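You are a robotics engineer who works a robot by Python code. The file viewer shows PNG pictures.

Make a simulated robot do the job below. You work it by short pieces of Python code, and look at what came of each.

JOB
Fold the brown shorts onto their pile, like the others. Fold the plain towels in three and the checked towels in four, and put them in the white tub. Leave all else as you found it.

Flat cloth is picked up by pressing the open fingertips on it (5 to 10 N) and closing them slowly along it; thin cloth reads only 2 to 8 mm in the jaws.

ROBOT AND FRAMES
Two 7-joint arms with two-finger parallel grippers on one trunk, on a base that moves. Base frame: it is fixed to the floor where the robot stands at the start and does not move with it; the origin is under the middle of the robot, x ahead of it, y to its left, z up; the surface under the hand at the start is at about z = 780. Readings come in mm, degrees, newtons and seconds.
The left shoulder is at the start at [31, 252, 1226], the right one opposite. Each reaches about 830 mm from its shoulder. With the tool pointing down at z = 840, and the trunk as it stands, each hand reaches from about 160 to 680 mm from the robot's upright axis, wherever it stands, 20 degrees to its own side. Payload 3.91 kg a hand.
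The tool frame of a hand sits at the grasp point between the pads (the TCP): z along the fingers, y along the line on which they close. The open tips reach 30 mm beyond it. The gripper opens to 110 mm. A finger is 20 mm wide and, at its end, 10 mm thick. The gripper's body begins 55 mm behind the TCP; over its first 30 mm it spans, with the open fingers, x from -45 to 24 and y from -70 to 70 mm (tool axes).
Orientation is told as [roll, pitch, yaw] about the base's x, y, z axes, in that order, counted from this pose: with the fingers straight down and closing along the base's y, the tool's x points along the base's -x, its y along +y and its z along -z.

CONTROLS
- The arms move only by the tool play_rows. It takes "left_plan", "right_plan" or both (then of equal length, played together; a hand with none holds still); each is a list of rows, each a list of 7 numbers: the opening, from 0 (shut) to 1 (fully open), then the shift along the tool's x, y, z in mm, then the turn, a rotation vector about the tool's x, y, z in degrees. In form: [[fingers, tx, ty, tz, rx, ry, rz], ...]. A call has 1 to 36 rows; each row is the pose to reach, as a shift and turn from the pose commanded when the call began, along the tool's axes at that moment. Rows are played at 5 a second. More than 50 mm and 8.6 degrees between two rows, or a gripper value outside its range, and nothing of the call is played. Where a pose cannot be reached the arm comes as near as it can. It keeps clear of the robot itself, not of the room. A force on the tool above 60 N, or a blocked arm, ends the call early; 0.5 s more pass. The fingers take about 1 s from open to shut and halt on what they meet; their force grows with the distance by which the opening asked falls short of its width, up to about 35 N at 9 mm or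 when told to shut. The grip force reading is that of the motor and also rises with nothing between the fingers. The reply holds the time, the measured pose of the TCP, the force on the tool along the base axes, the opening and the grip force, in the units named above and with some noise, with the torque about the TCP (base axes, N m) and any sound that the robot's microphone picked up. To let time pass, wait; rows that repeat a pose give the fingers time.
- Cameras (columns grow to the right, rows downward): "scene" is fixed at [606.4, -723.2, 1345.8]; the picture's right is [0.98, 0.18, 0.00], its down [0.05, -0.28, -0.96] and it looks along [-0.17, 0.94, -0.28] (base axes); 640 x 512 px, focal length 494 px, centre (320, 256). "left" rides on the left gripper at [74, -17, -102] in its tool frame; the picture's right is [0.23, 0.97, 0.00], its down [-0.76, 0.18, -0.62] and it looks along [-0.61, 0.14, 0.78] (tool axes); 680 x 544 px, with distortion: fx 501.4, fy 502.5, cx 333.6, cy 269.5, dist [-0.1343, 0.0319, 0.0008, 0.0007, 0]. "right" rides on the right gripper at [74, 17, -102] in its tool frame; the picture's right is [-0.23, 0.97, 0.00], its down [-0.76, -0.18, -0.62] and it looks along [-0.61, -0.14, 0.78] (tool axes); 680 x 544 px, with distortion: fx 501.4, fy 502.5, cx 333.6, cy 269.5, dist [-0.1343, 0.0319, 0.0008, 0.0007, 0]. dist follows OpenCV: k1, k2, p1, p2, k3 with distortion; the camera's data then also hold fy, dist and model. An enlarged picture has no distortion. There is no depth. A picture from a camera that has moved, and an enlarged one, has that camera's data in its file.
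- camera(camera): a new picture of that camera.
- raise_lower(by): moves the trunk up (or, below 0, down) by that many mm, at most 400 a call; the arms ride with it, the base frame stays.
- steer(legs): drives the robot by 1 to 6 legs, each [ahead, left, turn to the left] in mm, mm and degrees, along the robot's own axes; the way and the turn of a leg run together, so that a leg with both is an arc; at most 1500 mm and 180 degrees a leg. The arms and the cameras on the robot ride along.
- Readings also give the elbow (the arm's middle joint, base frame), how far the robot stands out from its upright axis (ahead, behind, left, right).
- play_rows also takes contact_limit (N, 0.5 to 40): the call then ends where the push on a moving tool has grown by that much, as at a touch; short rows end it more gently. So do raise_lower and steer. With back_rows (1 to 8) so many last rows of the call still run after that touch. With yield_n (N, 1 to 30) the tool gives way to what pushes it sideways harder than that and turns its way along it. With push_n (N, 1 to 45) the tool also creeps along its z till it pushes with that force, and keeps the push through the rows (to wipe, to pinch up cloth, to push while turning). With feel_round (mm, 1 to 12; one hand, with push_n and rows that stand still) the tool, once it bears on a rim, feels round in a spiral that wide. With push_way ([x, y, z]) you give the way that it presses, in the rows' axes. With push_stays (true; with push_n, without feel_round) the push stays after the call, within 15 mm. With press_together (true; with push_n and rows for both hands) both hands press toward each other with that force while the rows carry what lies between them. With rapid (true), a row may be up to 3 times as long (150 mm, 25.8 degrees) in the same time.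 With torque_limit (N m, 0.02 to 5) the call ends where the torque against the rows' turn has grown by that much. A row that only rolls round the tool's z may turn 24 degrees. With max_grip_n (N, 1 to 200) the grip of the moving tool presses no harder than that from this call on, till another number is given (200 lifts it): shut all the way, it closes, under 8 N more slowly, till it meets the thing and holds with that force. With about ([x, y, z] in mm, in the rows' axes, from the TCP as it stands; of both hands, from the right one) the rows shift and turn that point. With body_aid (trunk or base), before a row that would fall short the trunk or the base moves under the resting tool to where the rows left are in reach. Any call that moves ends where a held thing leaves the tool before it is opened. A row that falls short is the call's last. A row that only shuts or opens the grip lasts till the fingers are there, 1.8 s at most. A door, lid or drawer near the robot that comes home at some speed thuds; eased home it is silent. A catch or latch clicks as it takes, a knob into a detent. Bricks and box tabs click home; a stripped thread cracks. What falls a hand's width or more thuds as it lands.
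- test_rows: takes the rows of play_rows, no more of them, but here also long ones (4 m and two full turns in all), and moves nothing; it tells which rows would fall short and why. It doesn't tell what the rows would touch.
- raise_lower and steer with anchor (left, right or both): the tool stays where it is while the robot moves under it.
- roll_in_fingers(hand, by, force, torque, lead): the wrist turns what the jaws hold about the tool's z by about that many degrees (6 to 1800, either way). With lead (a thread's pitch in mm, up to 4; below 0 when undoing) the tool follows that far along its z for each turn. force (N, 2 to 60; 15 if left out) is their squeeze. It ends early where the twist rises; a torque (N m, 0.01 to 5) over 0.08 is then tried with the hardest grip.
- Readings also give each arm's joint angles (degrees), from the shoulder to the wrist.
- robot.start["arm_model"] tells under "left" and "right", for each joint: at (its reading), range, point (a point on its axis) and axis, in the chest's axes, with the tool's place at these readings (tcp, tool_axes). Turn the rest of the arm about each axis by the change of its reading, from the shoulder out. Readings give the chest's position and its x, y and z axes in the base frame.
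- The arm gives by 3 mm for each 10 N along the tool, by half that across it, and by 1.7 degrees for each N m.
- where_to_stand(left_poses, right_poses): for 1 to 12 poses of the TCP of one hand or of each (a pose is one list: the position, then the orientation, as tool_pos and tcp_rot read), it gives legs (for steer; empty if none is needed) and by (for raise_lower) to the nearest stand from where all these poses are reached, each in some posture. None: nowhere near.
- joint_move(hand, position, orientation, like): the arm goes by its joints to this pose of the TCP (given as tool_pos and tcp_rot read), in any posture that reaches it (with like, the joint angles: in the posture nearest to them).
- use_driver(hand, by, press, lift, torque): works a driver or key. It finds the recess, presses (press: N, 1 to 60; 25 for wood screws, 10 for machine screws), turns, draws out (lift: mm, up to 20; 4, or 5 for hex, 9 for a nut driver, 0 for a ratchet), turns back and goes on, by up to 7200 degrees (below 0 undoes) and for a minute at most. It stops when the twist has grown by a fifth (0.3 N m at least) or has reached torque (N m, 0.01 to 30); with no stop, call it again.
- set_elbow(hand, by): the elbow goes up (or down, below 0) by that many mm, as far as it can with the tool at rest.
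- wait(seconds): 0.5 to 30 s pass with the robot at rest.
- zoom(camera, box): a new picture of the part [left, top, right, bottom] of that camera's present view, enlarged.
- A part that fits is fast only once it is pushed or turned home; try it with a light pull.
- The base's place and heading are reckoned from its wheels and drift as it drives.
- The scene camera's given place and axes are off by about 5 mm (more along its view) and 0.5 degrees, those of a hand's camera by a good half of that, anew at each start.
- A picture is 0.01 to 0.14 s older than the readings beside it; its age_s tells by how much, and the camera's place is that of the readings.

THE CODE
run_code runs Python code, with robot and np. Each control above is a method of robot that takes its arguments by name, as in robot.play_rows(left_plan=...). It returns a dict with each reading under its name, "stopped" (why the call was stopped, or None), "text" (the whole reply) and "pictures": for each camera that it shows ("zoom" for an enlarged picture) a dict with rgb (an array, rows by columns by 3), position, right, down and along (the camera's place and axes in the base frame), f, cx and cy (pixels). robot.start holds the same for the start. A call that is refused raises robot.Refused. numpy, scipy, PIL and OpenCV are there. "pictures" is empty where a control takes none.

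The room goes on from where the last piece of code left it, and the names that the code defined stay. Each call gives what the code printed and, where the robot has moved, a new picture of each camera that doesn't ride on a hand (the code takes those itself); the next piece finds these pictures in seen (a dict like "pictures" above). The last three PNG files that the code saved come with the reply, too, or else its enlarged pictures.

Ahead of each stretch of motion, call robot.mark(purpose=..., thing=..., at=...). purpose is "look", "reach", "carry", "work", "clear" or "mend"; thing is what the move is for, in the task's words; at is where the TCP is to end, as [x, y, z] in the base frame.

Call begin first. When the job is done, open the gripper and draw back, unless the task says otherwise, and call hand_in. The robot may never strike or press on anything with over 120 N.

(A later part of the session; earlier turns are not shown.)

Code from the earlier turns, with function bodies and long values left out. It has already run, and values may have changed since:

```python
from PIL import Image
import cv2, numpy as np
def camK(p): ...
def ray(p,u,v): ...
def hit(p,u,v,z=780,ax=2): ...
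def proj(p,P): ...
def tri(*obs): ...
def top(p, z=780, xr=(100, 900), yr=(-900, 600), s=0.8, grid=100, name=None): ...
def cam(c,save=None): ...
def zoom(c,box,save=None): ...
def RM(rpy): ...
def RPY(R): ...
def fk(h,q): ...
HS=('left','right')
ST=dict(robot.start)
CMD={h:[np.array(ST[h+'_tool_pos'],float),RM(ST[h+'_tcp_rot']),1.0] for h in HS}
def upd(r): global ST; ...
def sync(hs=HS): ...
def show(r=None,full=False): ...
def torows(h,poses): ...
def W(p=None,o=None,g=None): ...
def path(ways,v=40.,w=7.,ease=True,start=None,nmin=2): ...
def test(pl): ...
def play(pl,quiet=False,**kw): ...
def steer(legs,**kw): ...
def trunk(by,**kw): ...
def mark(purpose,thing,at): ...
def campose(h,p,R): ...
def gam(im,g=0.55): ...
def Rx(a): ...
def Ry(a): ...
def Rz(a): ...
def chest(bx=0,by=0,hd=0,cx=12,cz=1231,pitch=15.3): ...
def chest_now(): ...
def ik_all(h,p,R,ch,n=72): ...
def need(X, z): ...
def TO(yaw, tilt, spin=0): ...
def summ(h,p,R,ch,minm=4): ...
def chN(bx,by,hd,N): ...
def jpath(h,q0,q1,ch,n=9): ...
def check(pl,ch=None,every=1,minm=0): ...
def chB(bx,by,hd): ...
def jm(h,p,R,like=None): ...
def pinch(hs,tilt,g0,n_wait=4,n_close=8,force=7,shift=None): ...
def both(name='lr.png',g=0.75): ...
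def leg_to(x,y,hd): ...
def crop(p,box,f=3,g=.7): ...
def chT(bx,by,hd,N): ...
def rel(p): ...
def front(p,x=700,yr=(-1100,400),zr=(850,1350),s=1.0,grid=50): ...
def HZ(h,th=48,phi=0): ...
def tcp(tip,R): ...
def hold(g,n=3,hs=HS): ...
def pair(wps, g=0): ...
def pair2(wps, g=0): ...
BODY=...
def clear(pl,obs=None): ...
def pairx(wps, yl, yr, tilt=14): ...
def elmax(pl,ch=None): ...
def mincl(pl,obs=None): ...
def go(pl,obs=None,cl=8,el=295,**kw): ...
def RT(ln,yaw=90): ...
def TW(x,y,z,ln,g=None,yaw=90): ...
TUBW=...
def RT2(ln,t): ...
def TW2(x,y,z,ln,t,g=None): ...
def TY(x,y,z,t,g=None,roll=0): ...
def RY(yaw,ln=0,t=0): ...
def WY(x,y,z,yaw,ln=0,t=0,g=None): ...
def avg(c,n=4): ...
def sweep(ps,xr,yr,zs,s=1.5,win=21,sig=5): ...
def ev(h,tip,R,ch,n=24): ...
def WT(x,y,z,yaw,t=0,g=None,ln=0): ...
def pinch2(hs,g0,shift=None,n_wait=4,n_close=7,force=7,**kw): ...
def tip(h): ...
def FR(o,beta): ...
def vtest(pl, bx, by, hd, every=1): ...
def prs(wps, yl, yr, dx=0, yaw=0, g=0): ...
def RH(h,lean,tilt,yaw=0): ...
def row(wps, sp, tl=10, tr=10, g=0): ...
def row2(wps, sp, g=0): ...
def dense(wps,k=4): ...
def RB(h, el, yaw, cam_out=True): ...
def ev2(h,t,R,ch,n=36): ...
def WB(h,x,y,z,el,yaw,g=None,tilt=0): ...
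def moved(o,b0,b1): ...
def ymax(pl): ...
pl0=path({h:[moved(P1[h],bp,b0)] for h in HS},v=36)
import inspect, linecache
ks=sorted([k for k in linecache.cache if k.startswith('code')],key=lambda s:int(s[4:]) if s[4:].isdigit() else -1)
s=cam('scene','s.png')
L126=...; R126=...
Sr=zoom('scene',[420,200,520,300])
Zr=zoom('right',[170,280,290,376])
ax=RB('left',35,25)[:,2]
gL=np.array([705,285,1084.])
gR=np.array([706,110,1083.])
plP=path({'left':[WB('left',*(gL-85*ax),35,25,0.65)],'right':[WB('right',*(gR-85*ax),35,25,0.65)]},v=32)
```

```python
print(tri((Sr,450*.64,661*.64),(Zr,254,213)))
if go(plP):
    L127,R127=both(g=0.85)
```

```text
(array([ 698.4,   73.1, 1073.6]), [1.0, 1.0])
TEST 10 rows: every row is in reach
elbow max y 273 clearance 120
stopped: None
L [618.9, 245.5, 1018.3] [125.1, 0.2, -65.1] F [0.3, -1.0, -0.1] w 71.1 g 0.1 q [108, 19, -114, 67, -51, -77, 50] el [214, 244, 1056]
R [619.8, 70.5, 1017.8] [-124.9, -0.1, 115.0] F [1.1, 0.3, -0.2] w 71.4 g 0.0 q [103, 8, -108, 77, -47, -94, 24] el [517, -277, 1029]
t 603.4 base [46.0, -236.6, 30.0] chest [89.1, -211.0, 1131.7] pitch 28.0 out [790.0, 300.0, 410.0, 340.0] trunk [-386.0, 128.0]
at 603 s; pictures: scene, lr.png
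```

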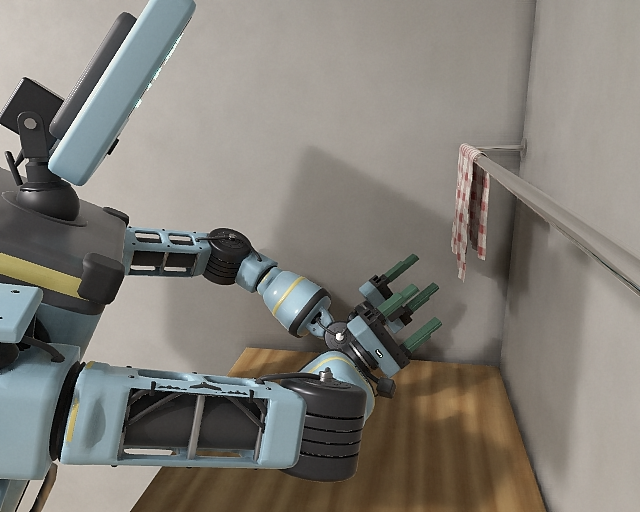

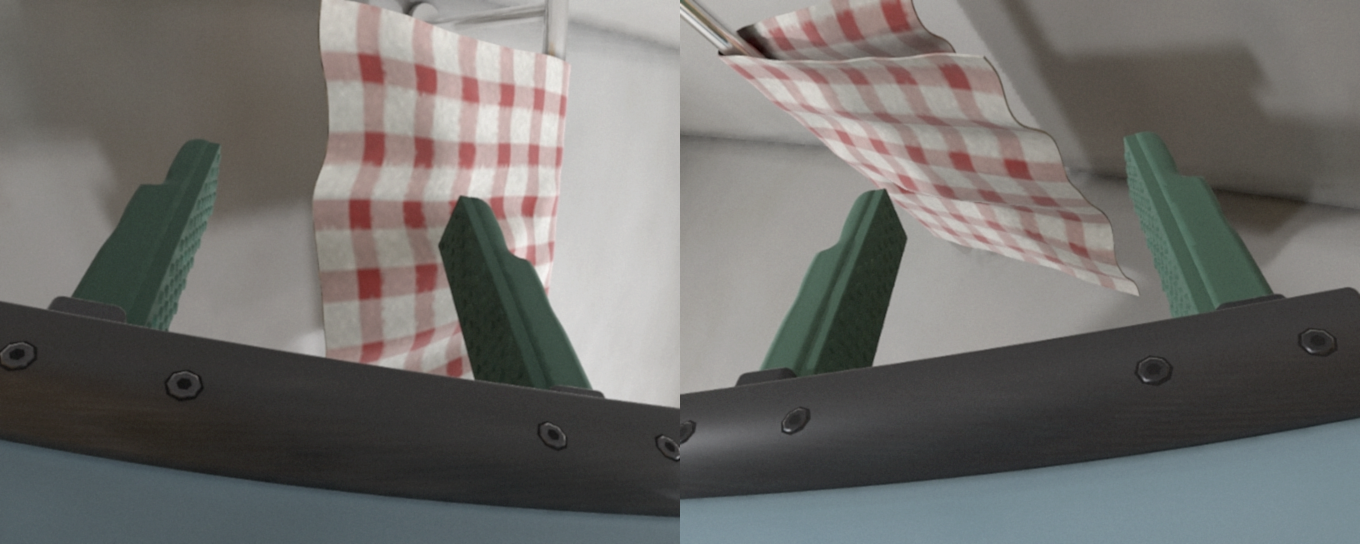

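```python
Za=zoom('left',[280,0,420,112]);Zb=zoom('right',[260,30,400,142]);Zc=zoom('right',[380,220,500,316])
Image.fromarray(np.hstack([gam(Za['rgb'],.8),gam(Zb['rgb'],.8)])).save('z1.png');Image.fromarray(gam(Zc['rgb'],.8)).save('z2.png')
print('right corner',tri((Sr,450*.64,661*.64),(Zr,254,213),(R127,305,57)),tri((Zr,254,213),(R127,305,57)))
print('left corner',tri((L127,321,0),(R127,459,295)),tri((L127,321,0),(R127,459,295),(Sr,350*.64,370*.64)),tri((R127,459,295),(Sr,350*.64,370*.64)))
for uv in[(321,0),(320,40),(327,90),(329,130),(322,170),(313,205),(320,270),(326,355)]:
    print('L',uv,hit(L127,*uv,1072,2).round(),hit(L127,*uv,695,0).round())
for uv in[(305,57),(322,85),(330,112),(340,125),(368,135),(380,160),(400,195),(428,217),(436,262),(459,295)]:
    print('R',uv,hit(R127,*uv,1072,2).round(),hit(R127,*uv,695,0).round())
```

```text
right corner (array([ 698.3,   76.8, 1073.5]), [2.2, 1.4, 2.5]) (array([ 699.1,   79. , 1075.5]), [1.5, 1.5])
left corner (array([ 703.2,  324.2, 1079.7]), [0.4, 0.4]) (array([ 697.3,  318.9, 1073.1]), [3.9, 5.6, 5.0]) (array([ 695.1,  303. , 1072.1]), [0.8, 0.8])
L (321, 0) [ 693.  322. 1072.] [ 695.  322. 1073.]
L (320, 40) [ 695.  307. 1072.] [ 695.  307. 1072.]
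L (327, 90) [ 691.  287. 1072.] [ 695.  287. 1075.]
L (329, 130) [ 691.  271. 1072.] [ 695.  271. 1075.]
L (322, 170) [ 697.  254. 1072.] [ 695.  254. 1071.]
L (313, 205) [ 705.  238. 1072.] [ 695.  240. 1065.]
L (320, 270) [ 701.  208. 1072.] [ 695.  211. 1067.]
L (326, 355) [ 699.  165. 1072.] [ 695.  168. 1069.]
R (305, 57) [ 694.   76. 1072.] [ 695.   77. 1073.]
R (322, 85) [ 694.   91. 1072.] [ 695.   92. 1073.]
R (330, 112) [ 690.  101. 1072.] [ 695.  108. 1079.]
R (340, 125) [ 690.  110. 1072.] [ 695.  117. 1078.]
R (368, 135) [ 700.  130. 1072.] [ 695.  122. 1066.]
R (380, 160) [ 699.  146. 1072.] [ 695.  141. 1068.]
R (400, 195) [ 698.  175. 1072.] [ 695.  170. 1069.]
R (428, 217) [ 707.  213. 1072.] [ 695.  189. 1059.]
R (436, 262) [ 694.  246. 1072.] [ 695.  248. 1073.]
R (459, 295) [ 696.  303. 1072.] [ 695.  301. 1071.]
at 603 s; pictures: z1.png, z2.png
```

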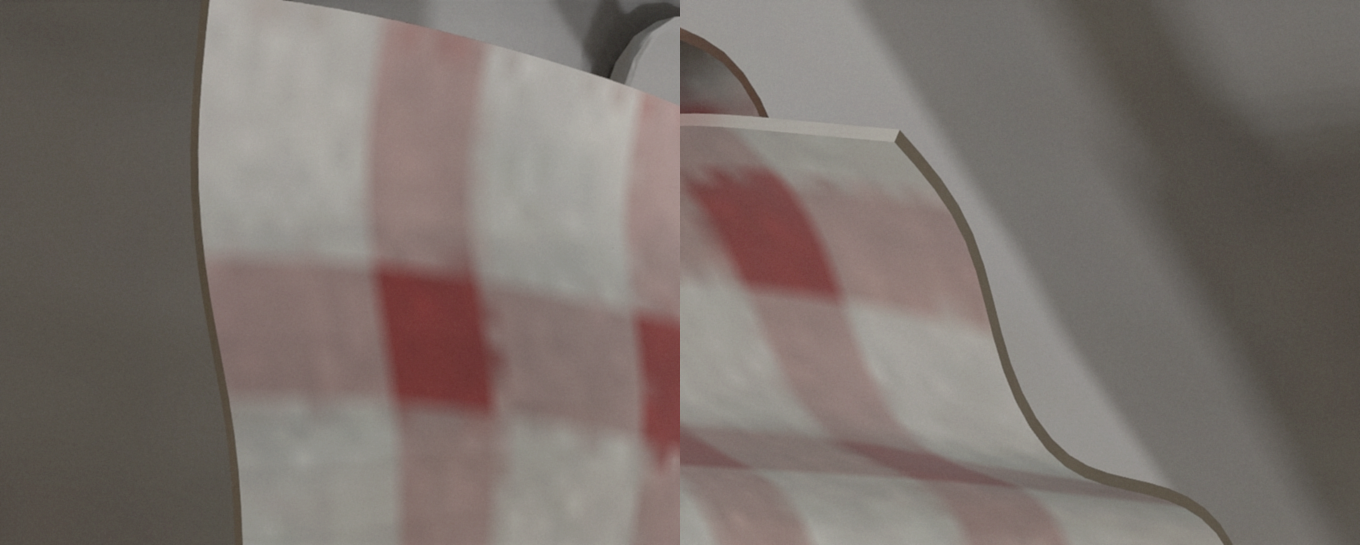

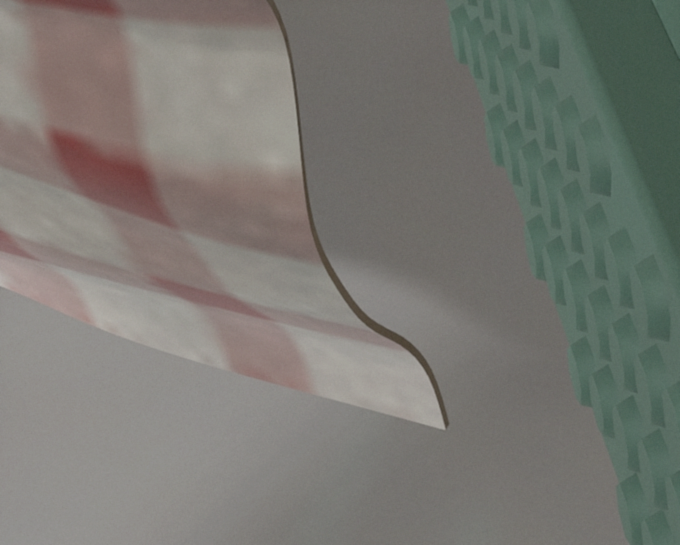

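```python
Image.fromarray(np.hstack([gam(L127['rgb'],1.3)[0:140,480:680].repeat(3,0).repeat(3,1),gam(R127['rgb'],1.0)[100:240,0:200].repeat(3,0).repeat(3,1),gam(R127['rgb'],1.0)[100:240,480:680].repeat(3,0).repeat(3,1)])).save('z1.png')
for x in(810,820,830):
    print(x,hit(L127,640,38,x,0).round(),hit(R127,30,138,x,0).round(),hit(R127,600,198,x,0).round(),hit(R126,300,300,x,0).round(),hit(s,500,366,x,0).round())
print(hit(s,500,366,779))
ch=chest_now()
for yw in(25,30):
    gL=np.array([705,300,1090.]);gR=np.array([703,106,1090.])
    plG=path({'left':[WB('left',*gL,35,yw,0.6)],'right':[WB('right',*gR,35,25,0.6)]},v=22)
    check(plG,every=2);print(elmax(plG),ymax(plG));r=test(plG)
```

```text
810 [ 810.  363. 1666.] [ 810.  342. 2050.] [ 810.  331. 1003.] [ 810.  329. 1012.] [810. 265. 826.]
820 [ 820.  366. 1691.] [ 820.  358. 2099.] [ 820.  347. 1005.] [ 820.  349. 1011.] [820. 313. 801.]
830 [ 830.  369. 1716.] [ 830.  374. 2148.] [ 830.  363. 1008.] [ 830.  370. 1010.] [830. 362. 775.]
[828.5 354.5 779. ]
left outermost elbow y / joint margin: 245/44 235/41 218/37 204/33 204/33
right outermost elbow y / joint margin: -302/33 -293/32 -282/31 -275/30 -275/30
244.90439882266202 354.9039429965783
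TEST 7 rows: every row is in reach
left outermost elbow y / joint margin: 244/43 232/40 211/35 193/31 193/31
right outermost elbow y / joint margin: -302/33 -293/32 -282/31 -275/30 -275/30
244.31472161321335 345.571461111697
TEST 7 rows: every row is in reach
at 603 s; pictures: scene, z1.png
```

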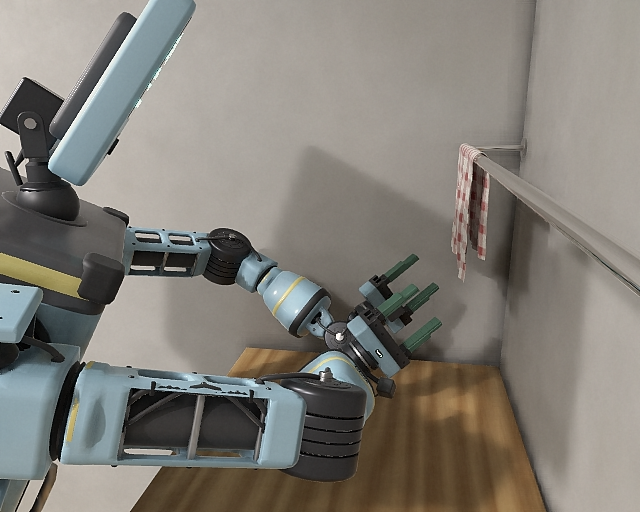

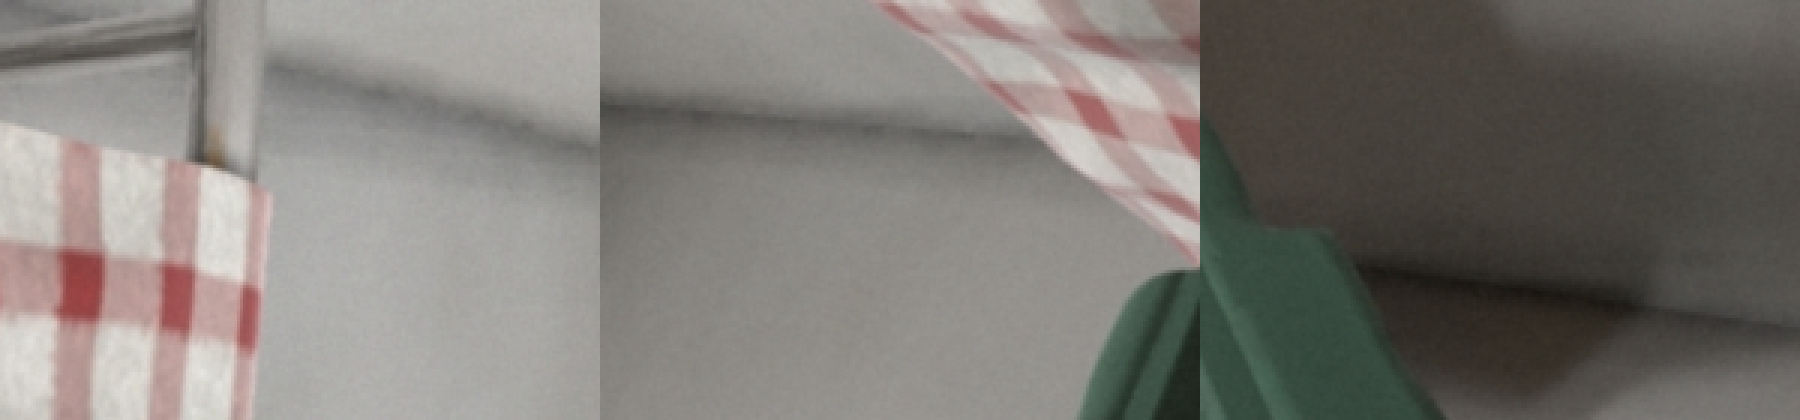

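```python
gL=np.array([705,300,1091.]);gR=np.array([702,105,1090.])
plG=path({'left':[WB('left',*gL,35,30,0.6)],'right':[WB('right',*gR,35,20,0.6)]},v=22)
print(ymax(plG))
mark('reach','red checked towel',plG['right'][-1][0])
if go(plG):
    L128,R128=both(g=0.85)
    Sr=zoom('scene',[400,200,520,320]);Image.fromarray(gam(Sr['rgb'],.8)).save('z1.png')
```

```text
345.571461111697
TEST 7 rows: every row is in reach
elbow max y 244 clearance 124
stopped: None
L [682.6, 288.5, 1074.2] [125.2, -0.1, -60.1] F [0.5, -1.3, 0.1] w 66.0 g 0.1 q [110, 8, -110, 40, -49, -63, 56] el [256, 193, 1064]
R [678.4, 97.4, 1072.8] [-125.3, -0.2, 110.4] F [1.1, 0.4, -0.2] w 66.6 g 0.1 q [107, 4, -102, 63, -43, -85, 25] el [509, -251, 1052]
t 605.4 base [46.0, -236.6, 30.0] chest [89.1, -210.9, 1131.7] pitch 28.0 out [860.0, 300.0, 340.0, 310.0] trunk [-386.0, 128.0]
at 605 s; pictures: scene, lr.png, z1.png
```

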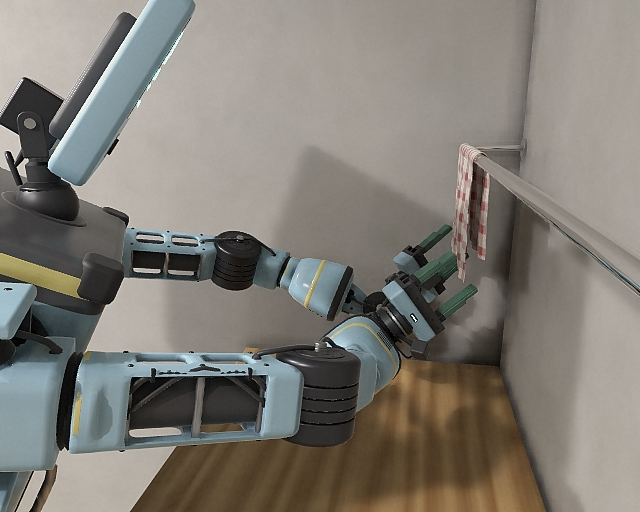

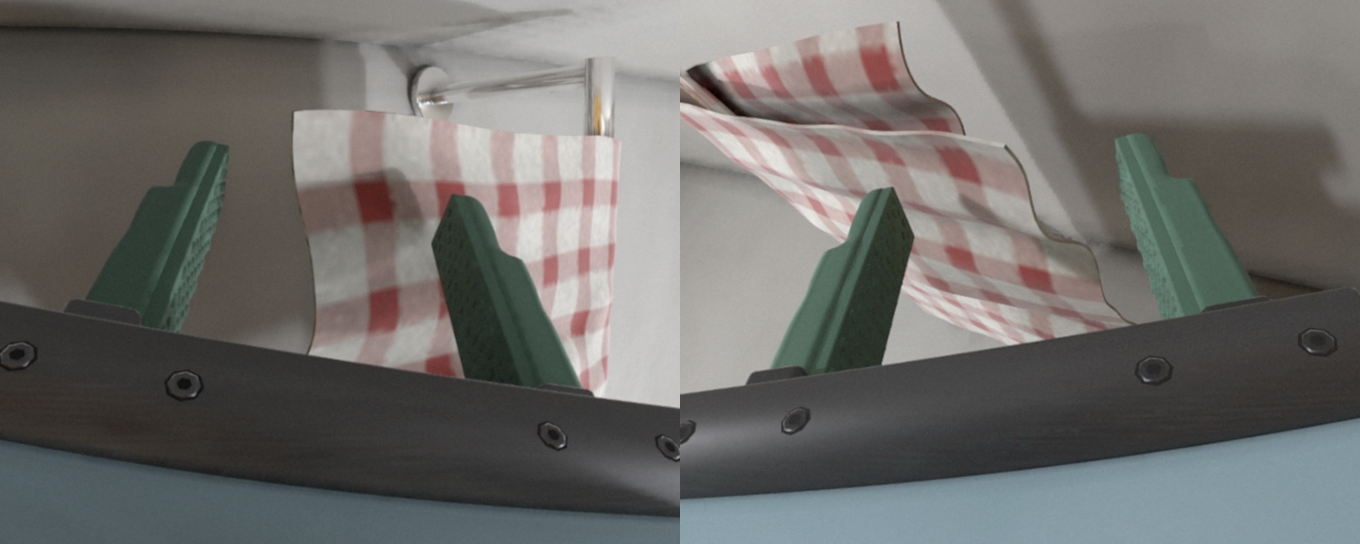

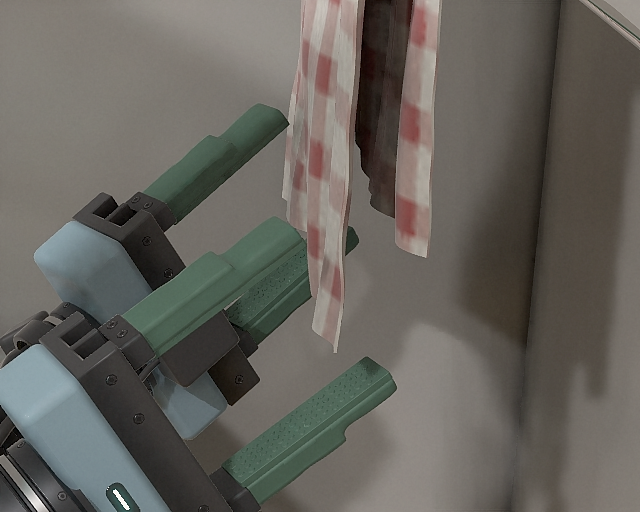

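```python
for h,obs in(('left',[((L127,321,-1),(L128,294,111)),((L127,371,69),(L128,374,202)),((L127,372,148),(L128,384,309))]),('right',[((R127,305,57),(R128,325,144)),((R127,257,74),(R128,279,165)),((R127,336,168),(R128,355,277))])):
    p,R,g=CMD[h]
    for o in obs:
        X,e=tri(*o);print(h,X.round(1),e,'tool',(R.T@(X-p)).round(1))
print(tri((R126,214.8,317.5),(R128,325,144)),tri((L128,294,111),(R127,459,295)))
```

```text
left [ 706.6  325.3 1082.2] [0.4, 0.4] tool [ 21.1 -15.3  36.4]
left [ 699.6  296.3 1103.7] [0.6, 0.6] tool [-0.4 14.1 31.9]
left [ 700.   261.  1104.8] [1.1, 1.1] tool [-31.3  25.   18.4]
right [ 701.2   82.7 1079.9] [0.0, 0.0] tool [20.7  3.4 17.3]
right [ 682.7   70.9 1080.5] [3.6, 3.6] tool [25.5 -9.3  0.2]
right [ 698.1  156.8 1103.5] [0.2, 0.2] tool [-50.   -3.   49.2]
(array([ 698.1,   77. , 1074.4]), [1.3, 1.3]) (array([ 703.2,  324.9, 1080.4]), [0.1, 0.1])
at 605 s; pictures: none, as the robot has not moved
```

```python
gL=np.array([708,301.5,1099.]);gR=np.array([704,105.5,1095.])
pl=path({'left':[WB('left',*gL,35,30,0.45),WB('left',*gL,35,30,0.0)],'right':[WB('right',*gR,35,20,0.45),WB('right',*gR,35,20,0.0)]},v=8,ease=False,nmin=7)
for h in HS: pl[h]+= [pl[h][-1]]*2
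print(ymax(pl),[round(o[2],2) for o in pl['left']])
if go(pl):
    L129,R129=both(g=0.85)
    Sr=zoom('scene',[400,200,520,320]);Image.fromarray(gam(Sr['rgb'],.8)).save('z1.png')
```

```text
347.071461111697 [0.55, 0.49, 0.42, 0.34, 0.24, 0.13, -0.0, -0.0, -0.0]
TEST 9 rows: every row is in reach
elbow max y 193 clearance 178
stopped: None
L [686.2, 290.0, 1081.6] [125.2, -0.1, -60.1] F [0.2, -0.9, 0.1] w 2.0 g 34.9 q [110, 7, -110, 39, -49, -62, 56] el [259, 191, 1067]
R [680.1, 98.0, 1077.6] [-125.2, -0.2, 109.9] F [1.3, 0.5, -0.2] w 2.0 g 34.7 q [107, 3, -102, 63, -43, -85, 24] el [509, -250, 1054]
t 608.6 base [46.0, -236.6, 30.0] chest [89.2, -210.9, 1131.7] pitch 28.0 out [850.0, 300.0, 340.0, 310.0] trunk [-386.0, 128.0]
at 609 s; pictures: scene, lr.png, z1.png
```

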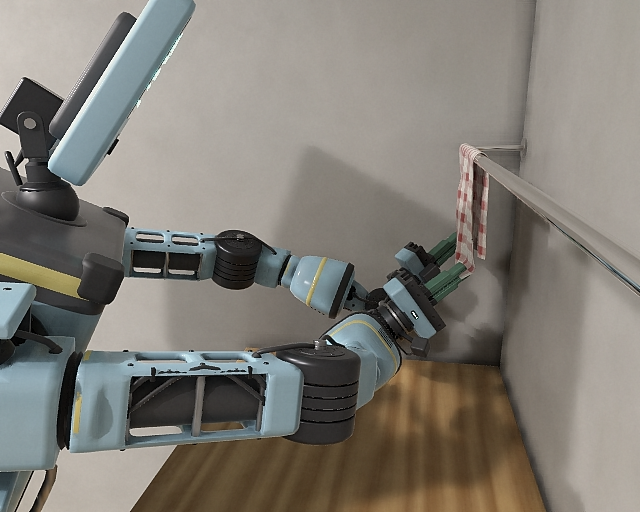

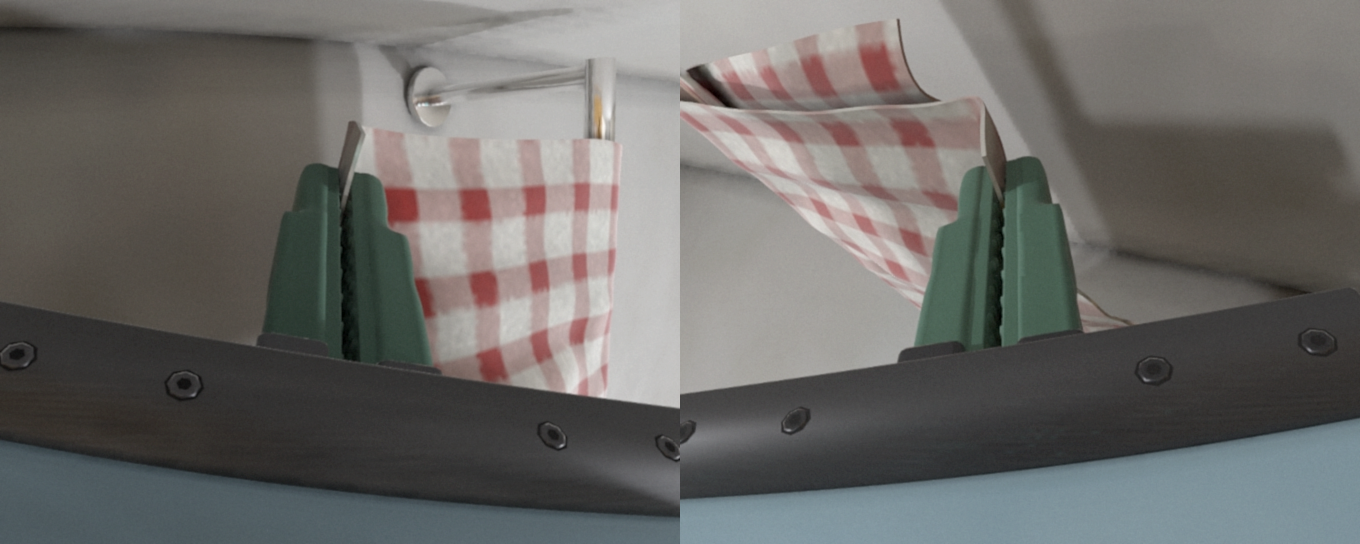

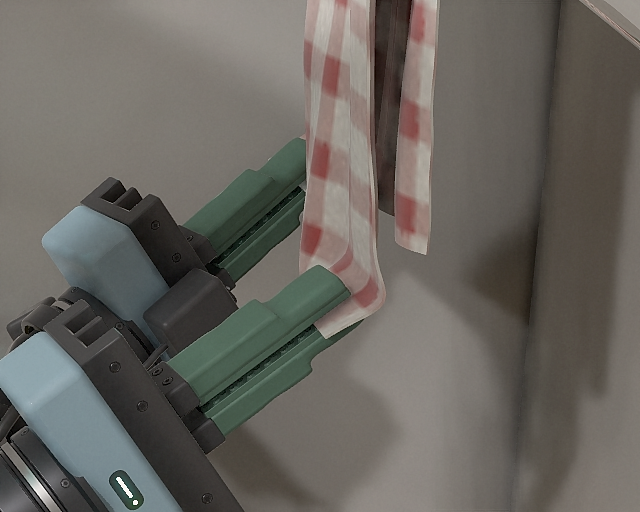

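```python
SP=199
def prB(wps):
    # (x,y,z of the left tip, heading of the pair, el, yawL, yawR, tiltL, tiltR)
    o={'left':[],'right':[]}
    for x,y,z,b,el,yl,yr,tl,tr in wps:
        q=np.array([x,y,z])+Rz(np.radians(b))@[0,-SP,0]
        o['left'].append(WB('left',x,y,z,el,yl,0,tl));o['right'].append(WB('right',*q,el,yr,0,tr))
    return o
b0=ST['robot x, y, heading'];bl=(-72,-264,0);chl=chB(*bl)
pr=FR((0,-215),0)
for tl,tr,ln in[(35,35,50),(20,35,50),(10,30,50),(10,20,60),(0,20,70),(20,20,70)]:
  for u,z in[(368,1225),(400,1225)]:
    RLx=Ry(np.radians(-ln))@TO(-90,tl);RRx=Ry(np.radians(-ln))@TO(90,tr)
    print(tl,tr,ln,u,z,np.round(ev2('left',np.array([u,-115,z]),RLx,chl)),np.round(ev2('right',np.array([u,-315,z]),RRx,chl)))
print(moved(WB('left',368,-115,1225,-40,0,0,20),bl,b0)[0])
w=[(672,262,1135,1,16,27,20,0,0),(615,185,1210,6,-8,20,18,0,5),(505,115,1258,17,-26,20,22,8,18),(375,112,1240,28,-38,28,28,20,30)]
pl=path(prB(w),v=32);check(pl,every=2);print(elmax(pl),ymax(pl));r=test(pl)
```

```text
35 35 50 368 1225 [ 13. 277. 320.] [  15. -582.  328.]
35 35 50 400 1225 [ 18. 270. 344.] [  19. -586.  351.]
20 35 50 368 1225 [ 13. 248. 319.] [  15. -582.  328.]
20 35 50 400 1225 [ 17. 242. 341.] [  19. -586.  351.]
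10 30 50 368 1225 [ 14. 221. 324.] [  15. -595.  331.]
10 30 50 400 1225 [ 18. 216. 345.] [  20. -601.  354.]
10 20 60 368 1225 [  6. 228. 287.] [  11. -638.  309.]
10 20 60 400 1225 [ 10. 224. 309.] [  15. -617.  329.]
0 20 70 368 1225 [-99. 999. 263.] [   4. -634.  278.]
0 20 70 400 1225 [  6. 193. 284.] [   9. -581.  299.]
20 20 70 368 1225 [-99. 999. 249.] [   4. -634.  278.]
20 20 70 400 1225 [-99. 999. 273.] [   9. -581.  299.]
[ 328.7  110.5 1243.1]
left outermost elbow y / joint margin: 212/35 259/45 282/51 287/47 288/42 287/37 296/32 310/25 326/18 328/17
right outermost elbow y / joint margin: -270/30 -301/34 -328/33 -364/25 -416/23 -480/23 -517/21 -531/20 -538/18 -538/17
328.20123497812847 340.8716214252141
TEST 18 rows: every row is in reach
at 609 s; pictures: scene
```

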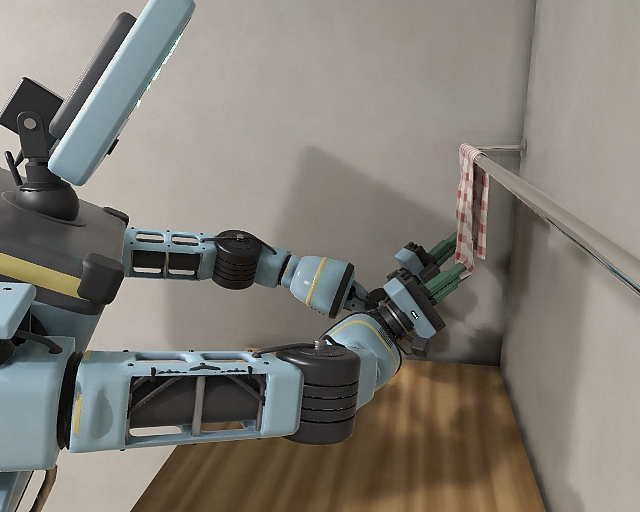

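```python
w=[(674,260,1135,1,16,27,20,0,0),(618,178,1208,7,-8,19,19,0,5),(520,92,1258,21,-28,18,24,4,16)]
pl=path(prB(w),v=32);check(pl,every=2);print(elmax(pl),ymax(pl))
e1={h:moved(pl[h][-1],b0,bl) for h in HS};print([(e1[h][0]+30*e1[h][1][:,2]).round() for h in HS])
hang=prB([(372,-115,1215,0,-40,0,0,12,25)])
pl2=path(hang,v=26,start=e1);check(pl2,chl,every=2);print(elmax(pl2,chl));r=vtest(pl2,*bl)
mark('carry','red checked towel',hang['right'][0][0])
if go(pl):
    L130,R130=both(g=0.85)
```

```text
left outermost elbow y / joint margin: 212/35 257/45 280/50 287/47 285/43 280/36 274/30 272/29
right outermost elbow y / joint margin: -270/29 -301/35 -331/33 -369/26 -421/25 -477/25 -523/24 -533/24
286.6330870035167 340.72235337684873
[array([ 503., -216., 1258.]), array([ 472., -413., 1258.])]
left outermost elbow y / joint margin: 137/28 162/25 189/22 213/16 228/12 228/12
right outermost elbow y / joint margin: -738/23 -732/21 -727/19 -718/16 -712/15 -712/15
228.14345331431804
TEST 10 rows: every row is in reach
TEST 14 rows: every row is in reach
elbow max y 287 clearance 190
stopped: None
L [493.1, 86.3, 1271.4] [62.3, -1.6, -75.5] F [2.1, -0.8, -0.6] w 2.0 g 35.1 q [152, 31, -86, 108, 67, -74, -20] el [125, 266, 1289]
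R [570.8, -111.3, 1272.3] [-62.9, -7.2, 128.3] F [0.9, 0.4, -0.1] w 2.0 g 35.1 q [128, 39, -53, 120, 59, -96, -24] el [557, -454, 1184]
t 612.1 base [46.0, -236.5, 30.0] chest [89.6, -210.8, 1130.9] pitch 28.1 out [580.0, 300.0, 460.0, 520.0] trunk [-386.0, 128.0]
at 613 s; pictures: scene, lr.png
```

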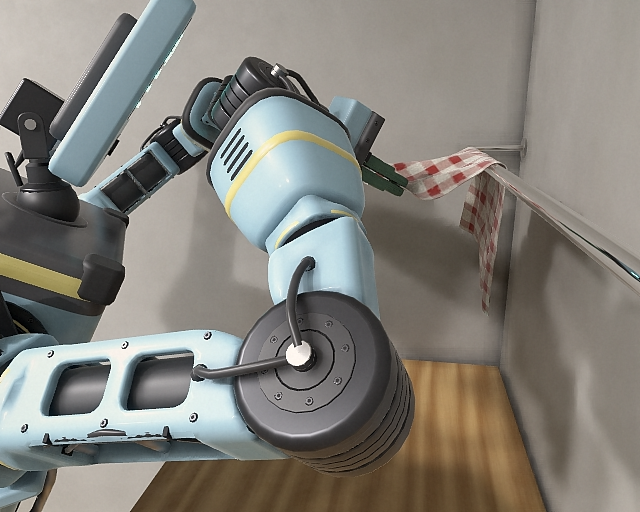

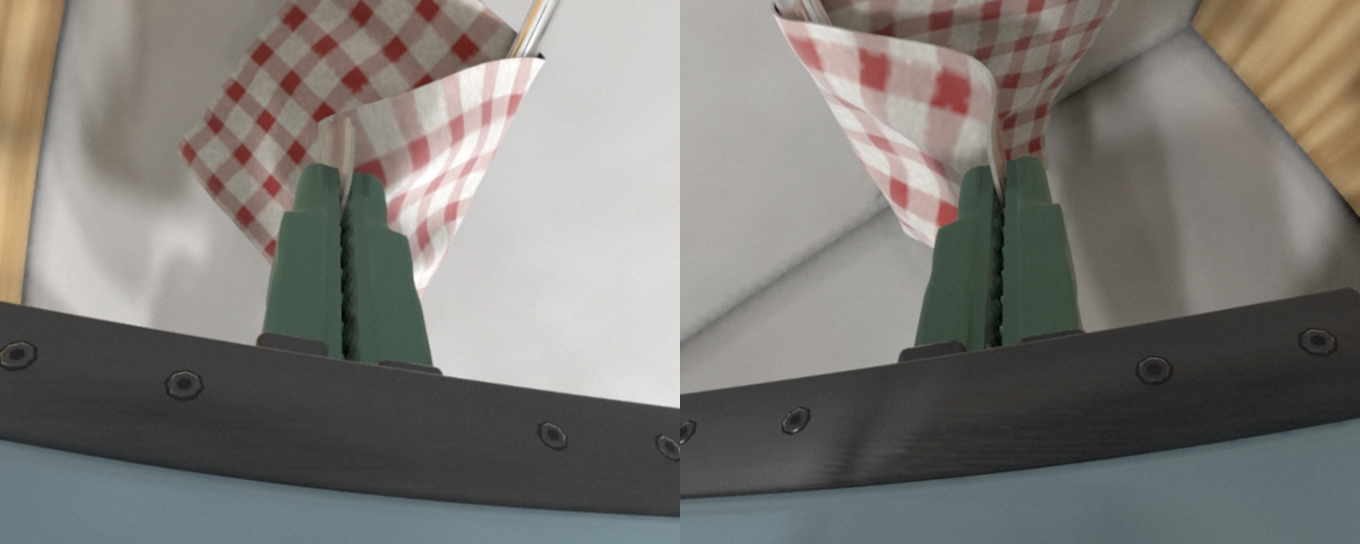

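```python
steer([leg_to(*bl)])
pl2=path(hang,v=24)
if go(pl2):
    r=robot.wait(seconds=2);upd(r)
    L131,R131=both(g=0.85)
```

```text
stopped: None
L [479.1, -204.8, 1271.2] [62.3, -1.7, -105.4] F [0.7, -1.5, -0.8] w 2.0 g 35.3 q [152, 31, -86, 108, 67, -74, -19] el [248, 134, 1289]
R [447.9, -415.0, 1271.4] [-62.8, -7.2, 98.4] F [1.4, -0.4, 0.1] w 2.0 g 35.4 q [128, 39, -53, 120, 59, -96, -24] el [264, -705, 1184]
t 614.5 base [-69.7, -257.3, 0.2] chest [-19.4, -261.8, 1130.8] pitch 28.1 out [580.0, 300.0, 460.0, 520.0] trunk [-386.0, 129.0]
TEST 9 rows: every row is in reach
elbow max y 229 clearance 371
stopped: None
L [348.1, -109.1, 1234.2] [50.7, -7.5, -99.2] F [0.7, -1.3, -0.7] w 2.0 g 35.3 q [152, 50, -74, 132, 86, -88, -10] el [191, 224, 1261]
R [350.0, -327.1, 1232.9] [-52.5, -15.6, 109.6] F [1.1, -0.4, -0.1] w 2.0 g 35.1 q [126, 30, -49, 129, 74, -99, -9] el [292, -660, 1183]
t 617.1 base [-70.1, -257.4, 0.2] chest [-20.1, -262.2, 1130.3] pitch 28.2 out [450.0, 300.0, 560.0, 470.0] trunk [-386.0, 129.0]
at 620 s; pictures: scene, lr.png
```

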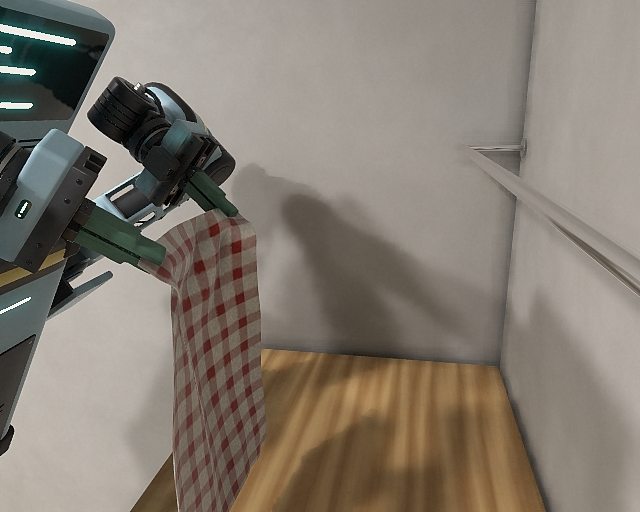

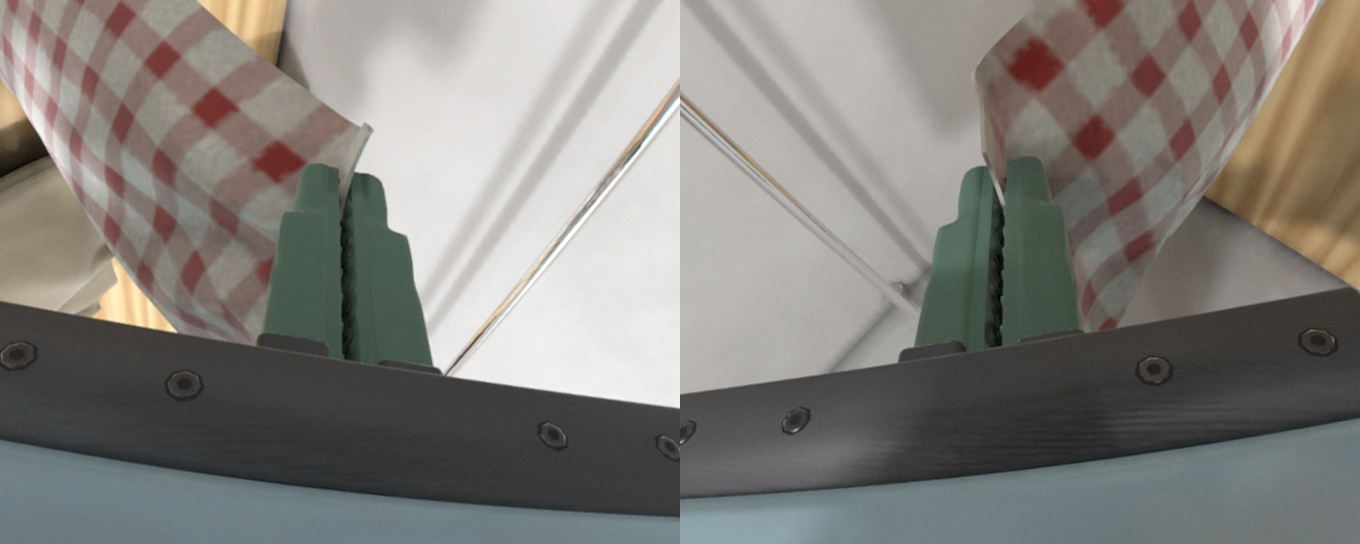

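```python
import time
S1=zoom('scene',[110,200,400,512]);time.sleep(0.4);S2=zoom('scene',[110,200,400,512])
Image.fromarray(np.hstack([gam(S1['rgb'],.75),gam(S2['rgb'],.75)])).save('z1.png');print(S1['rgb'].shape)
S=cam('scene')
for y in(-80,-92,-105): print(y,hit(S,266,445,y,1).round(),hit(S,256,228,y,1).round())
for y in(-325,-340): print(y,hit(S,178,511,y,1).round(),hit(S,172,300,y,1).round())
print(tip('left'),tip('right'),proj(S,[tip('left'),tip('right')]))
```

```text
(512, 640, 3)
-80 [399. -80. 832.] [ 396.  -80. 1188.]
-92 [403. -92. 842.] [ 400.  -92. 1190.]
-105 [ 407. -105.  852.] [ 405. -105. 1194.]
-325 [ 376. -325.  930.] [ 392. -325. 1175.]
-340 [ 385. -340.  945.] [ 400. -340. 1182.]
[ 372. -115. 1215.] [ 372. -314. 1215.] [[229.3 212.9]
 [154.  254.7]]
at 622 s; pictures: z1.png
```

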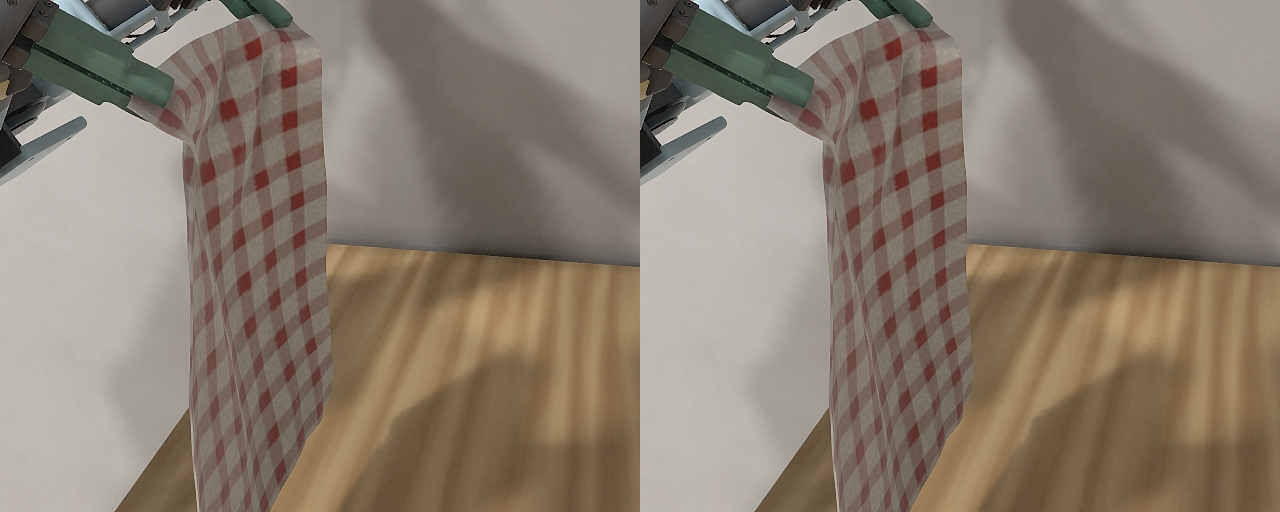

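```python
def prC(wps,yl=-113,sp=207,dx=0,g=0):
    # (x,z,lean,tiltL,tiltR[,g])
    o={'left':[],'right':[]}
    for w in wps:
        gg=w[5] if len(w)>5 else g
        o['left'].append(WB('left',w[0]-dx,yl,w[1],w[2]-90,0,gg,w[3]));o['right'].append(WB('right',w[0]+dx,yl-sp,w[1]+2,w[2]-90,0,gg,w[4]))
    return o
pl=path(prC([(360,1185,49,12,25),(362,1157,48,12,25),(426,1134,45,10,24),(548,1012,34,6,20),(598,956,30,4,18)]),v=22)
check(pl,every=3)
mark('work','red checked towel',[400,-325,820])
if go(pl,el=300):
    L132,R132=both(g=0.85)
    Sg=zoom('scene',[200,380,440,512]);Image.fromarray(gam(Sg['rgb'],.75)).resize((1280,1024),Image.LANCZOS).save('z1.png')
    Image.fromarray(np.hstack([gam(top(p,z=780,xr=(340,660),yr=(-380,-50),s=2,grid=50),.8) for p in(L132,R132,Sg)])).save('t.png')
```

```text
left outermost elbow y / joint margin: 231/11 237/4 223/14 209/23 193/31 172/42 146/44 142/44
right outermost elbow y / joint margin: -715/14 -721/8 -713/17 -700/26 -685/35 -665/45 -639/50 -635/49
TEST 20 rows: every row is in reach
elbow max y 236 clearance 127
stopped: None
L [582.3, -110.5, 982.3] [30.0, -3.7, -92.1] F [0.9, -1.3, -0.4] w 2.0 g 35.3 q [123, 32, -92, 89, 70, -70, -30] el [293, 143, 1144]
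R [583.1, -329.1, 982.7] [-31.4, -15.3, 99.4] F [1.4, 0.0, -0.2] w 2.0 g 35.2 q [104, 23, -66, 85, 61, -75, -38] el [307, -620, 1056]
t 626.8 base [-70.1, -257.4, 0.2] chest [-20.2, -261.8, 1131.4] pitch 28.1 out [680.0, 300.0, 470.0, 430.0] trunk [-386.0, 129.0]
at 627 s; pictures: scene, lr.png, z1.png, t.png
```

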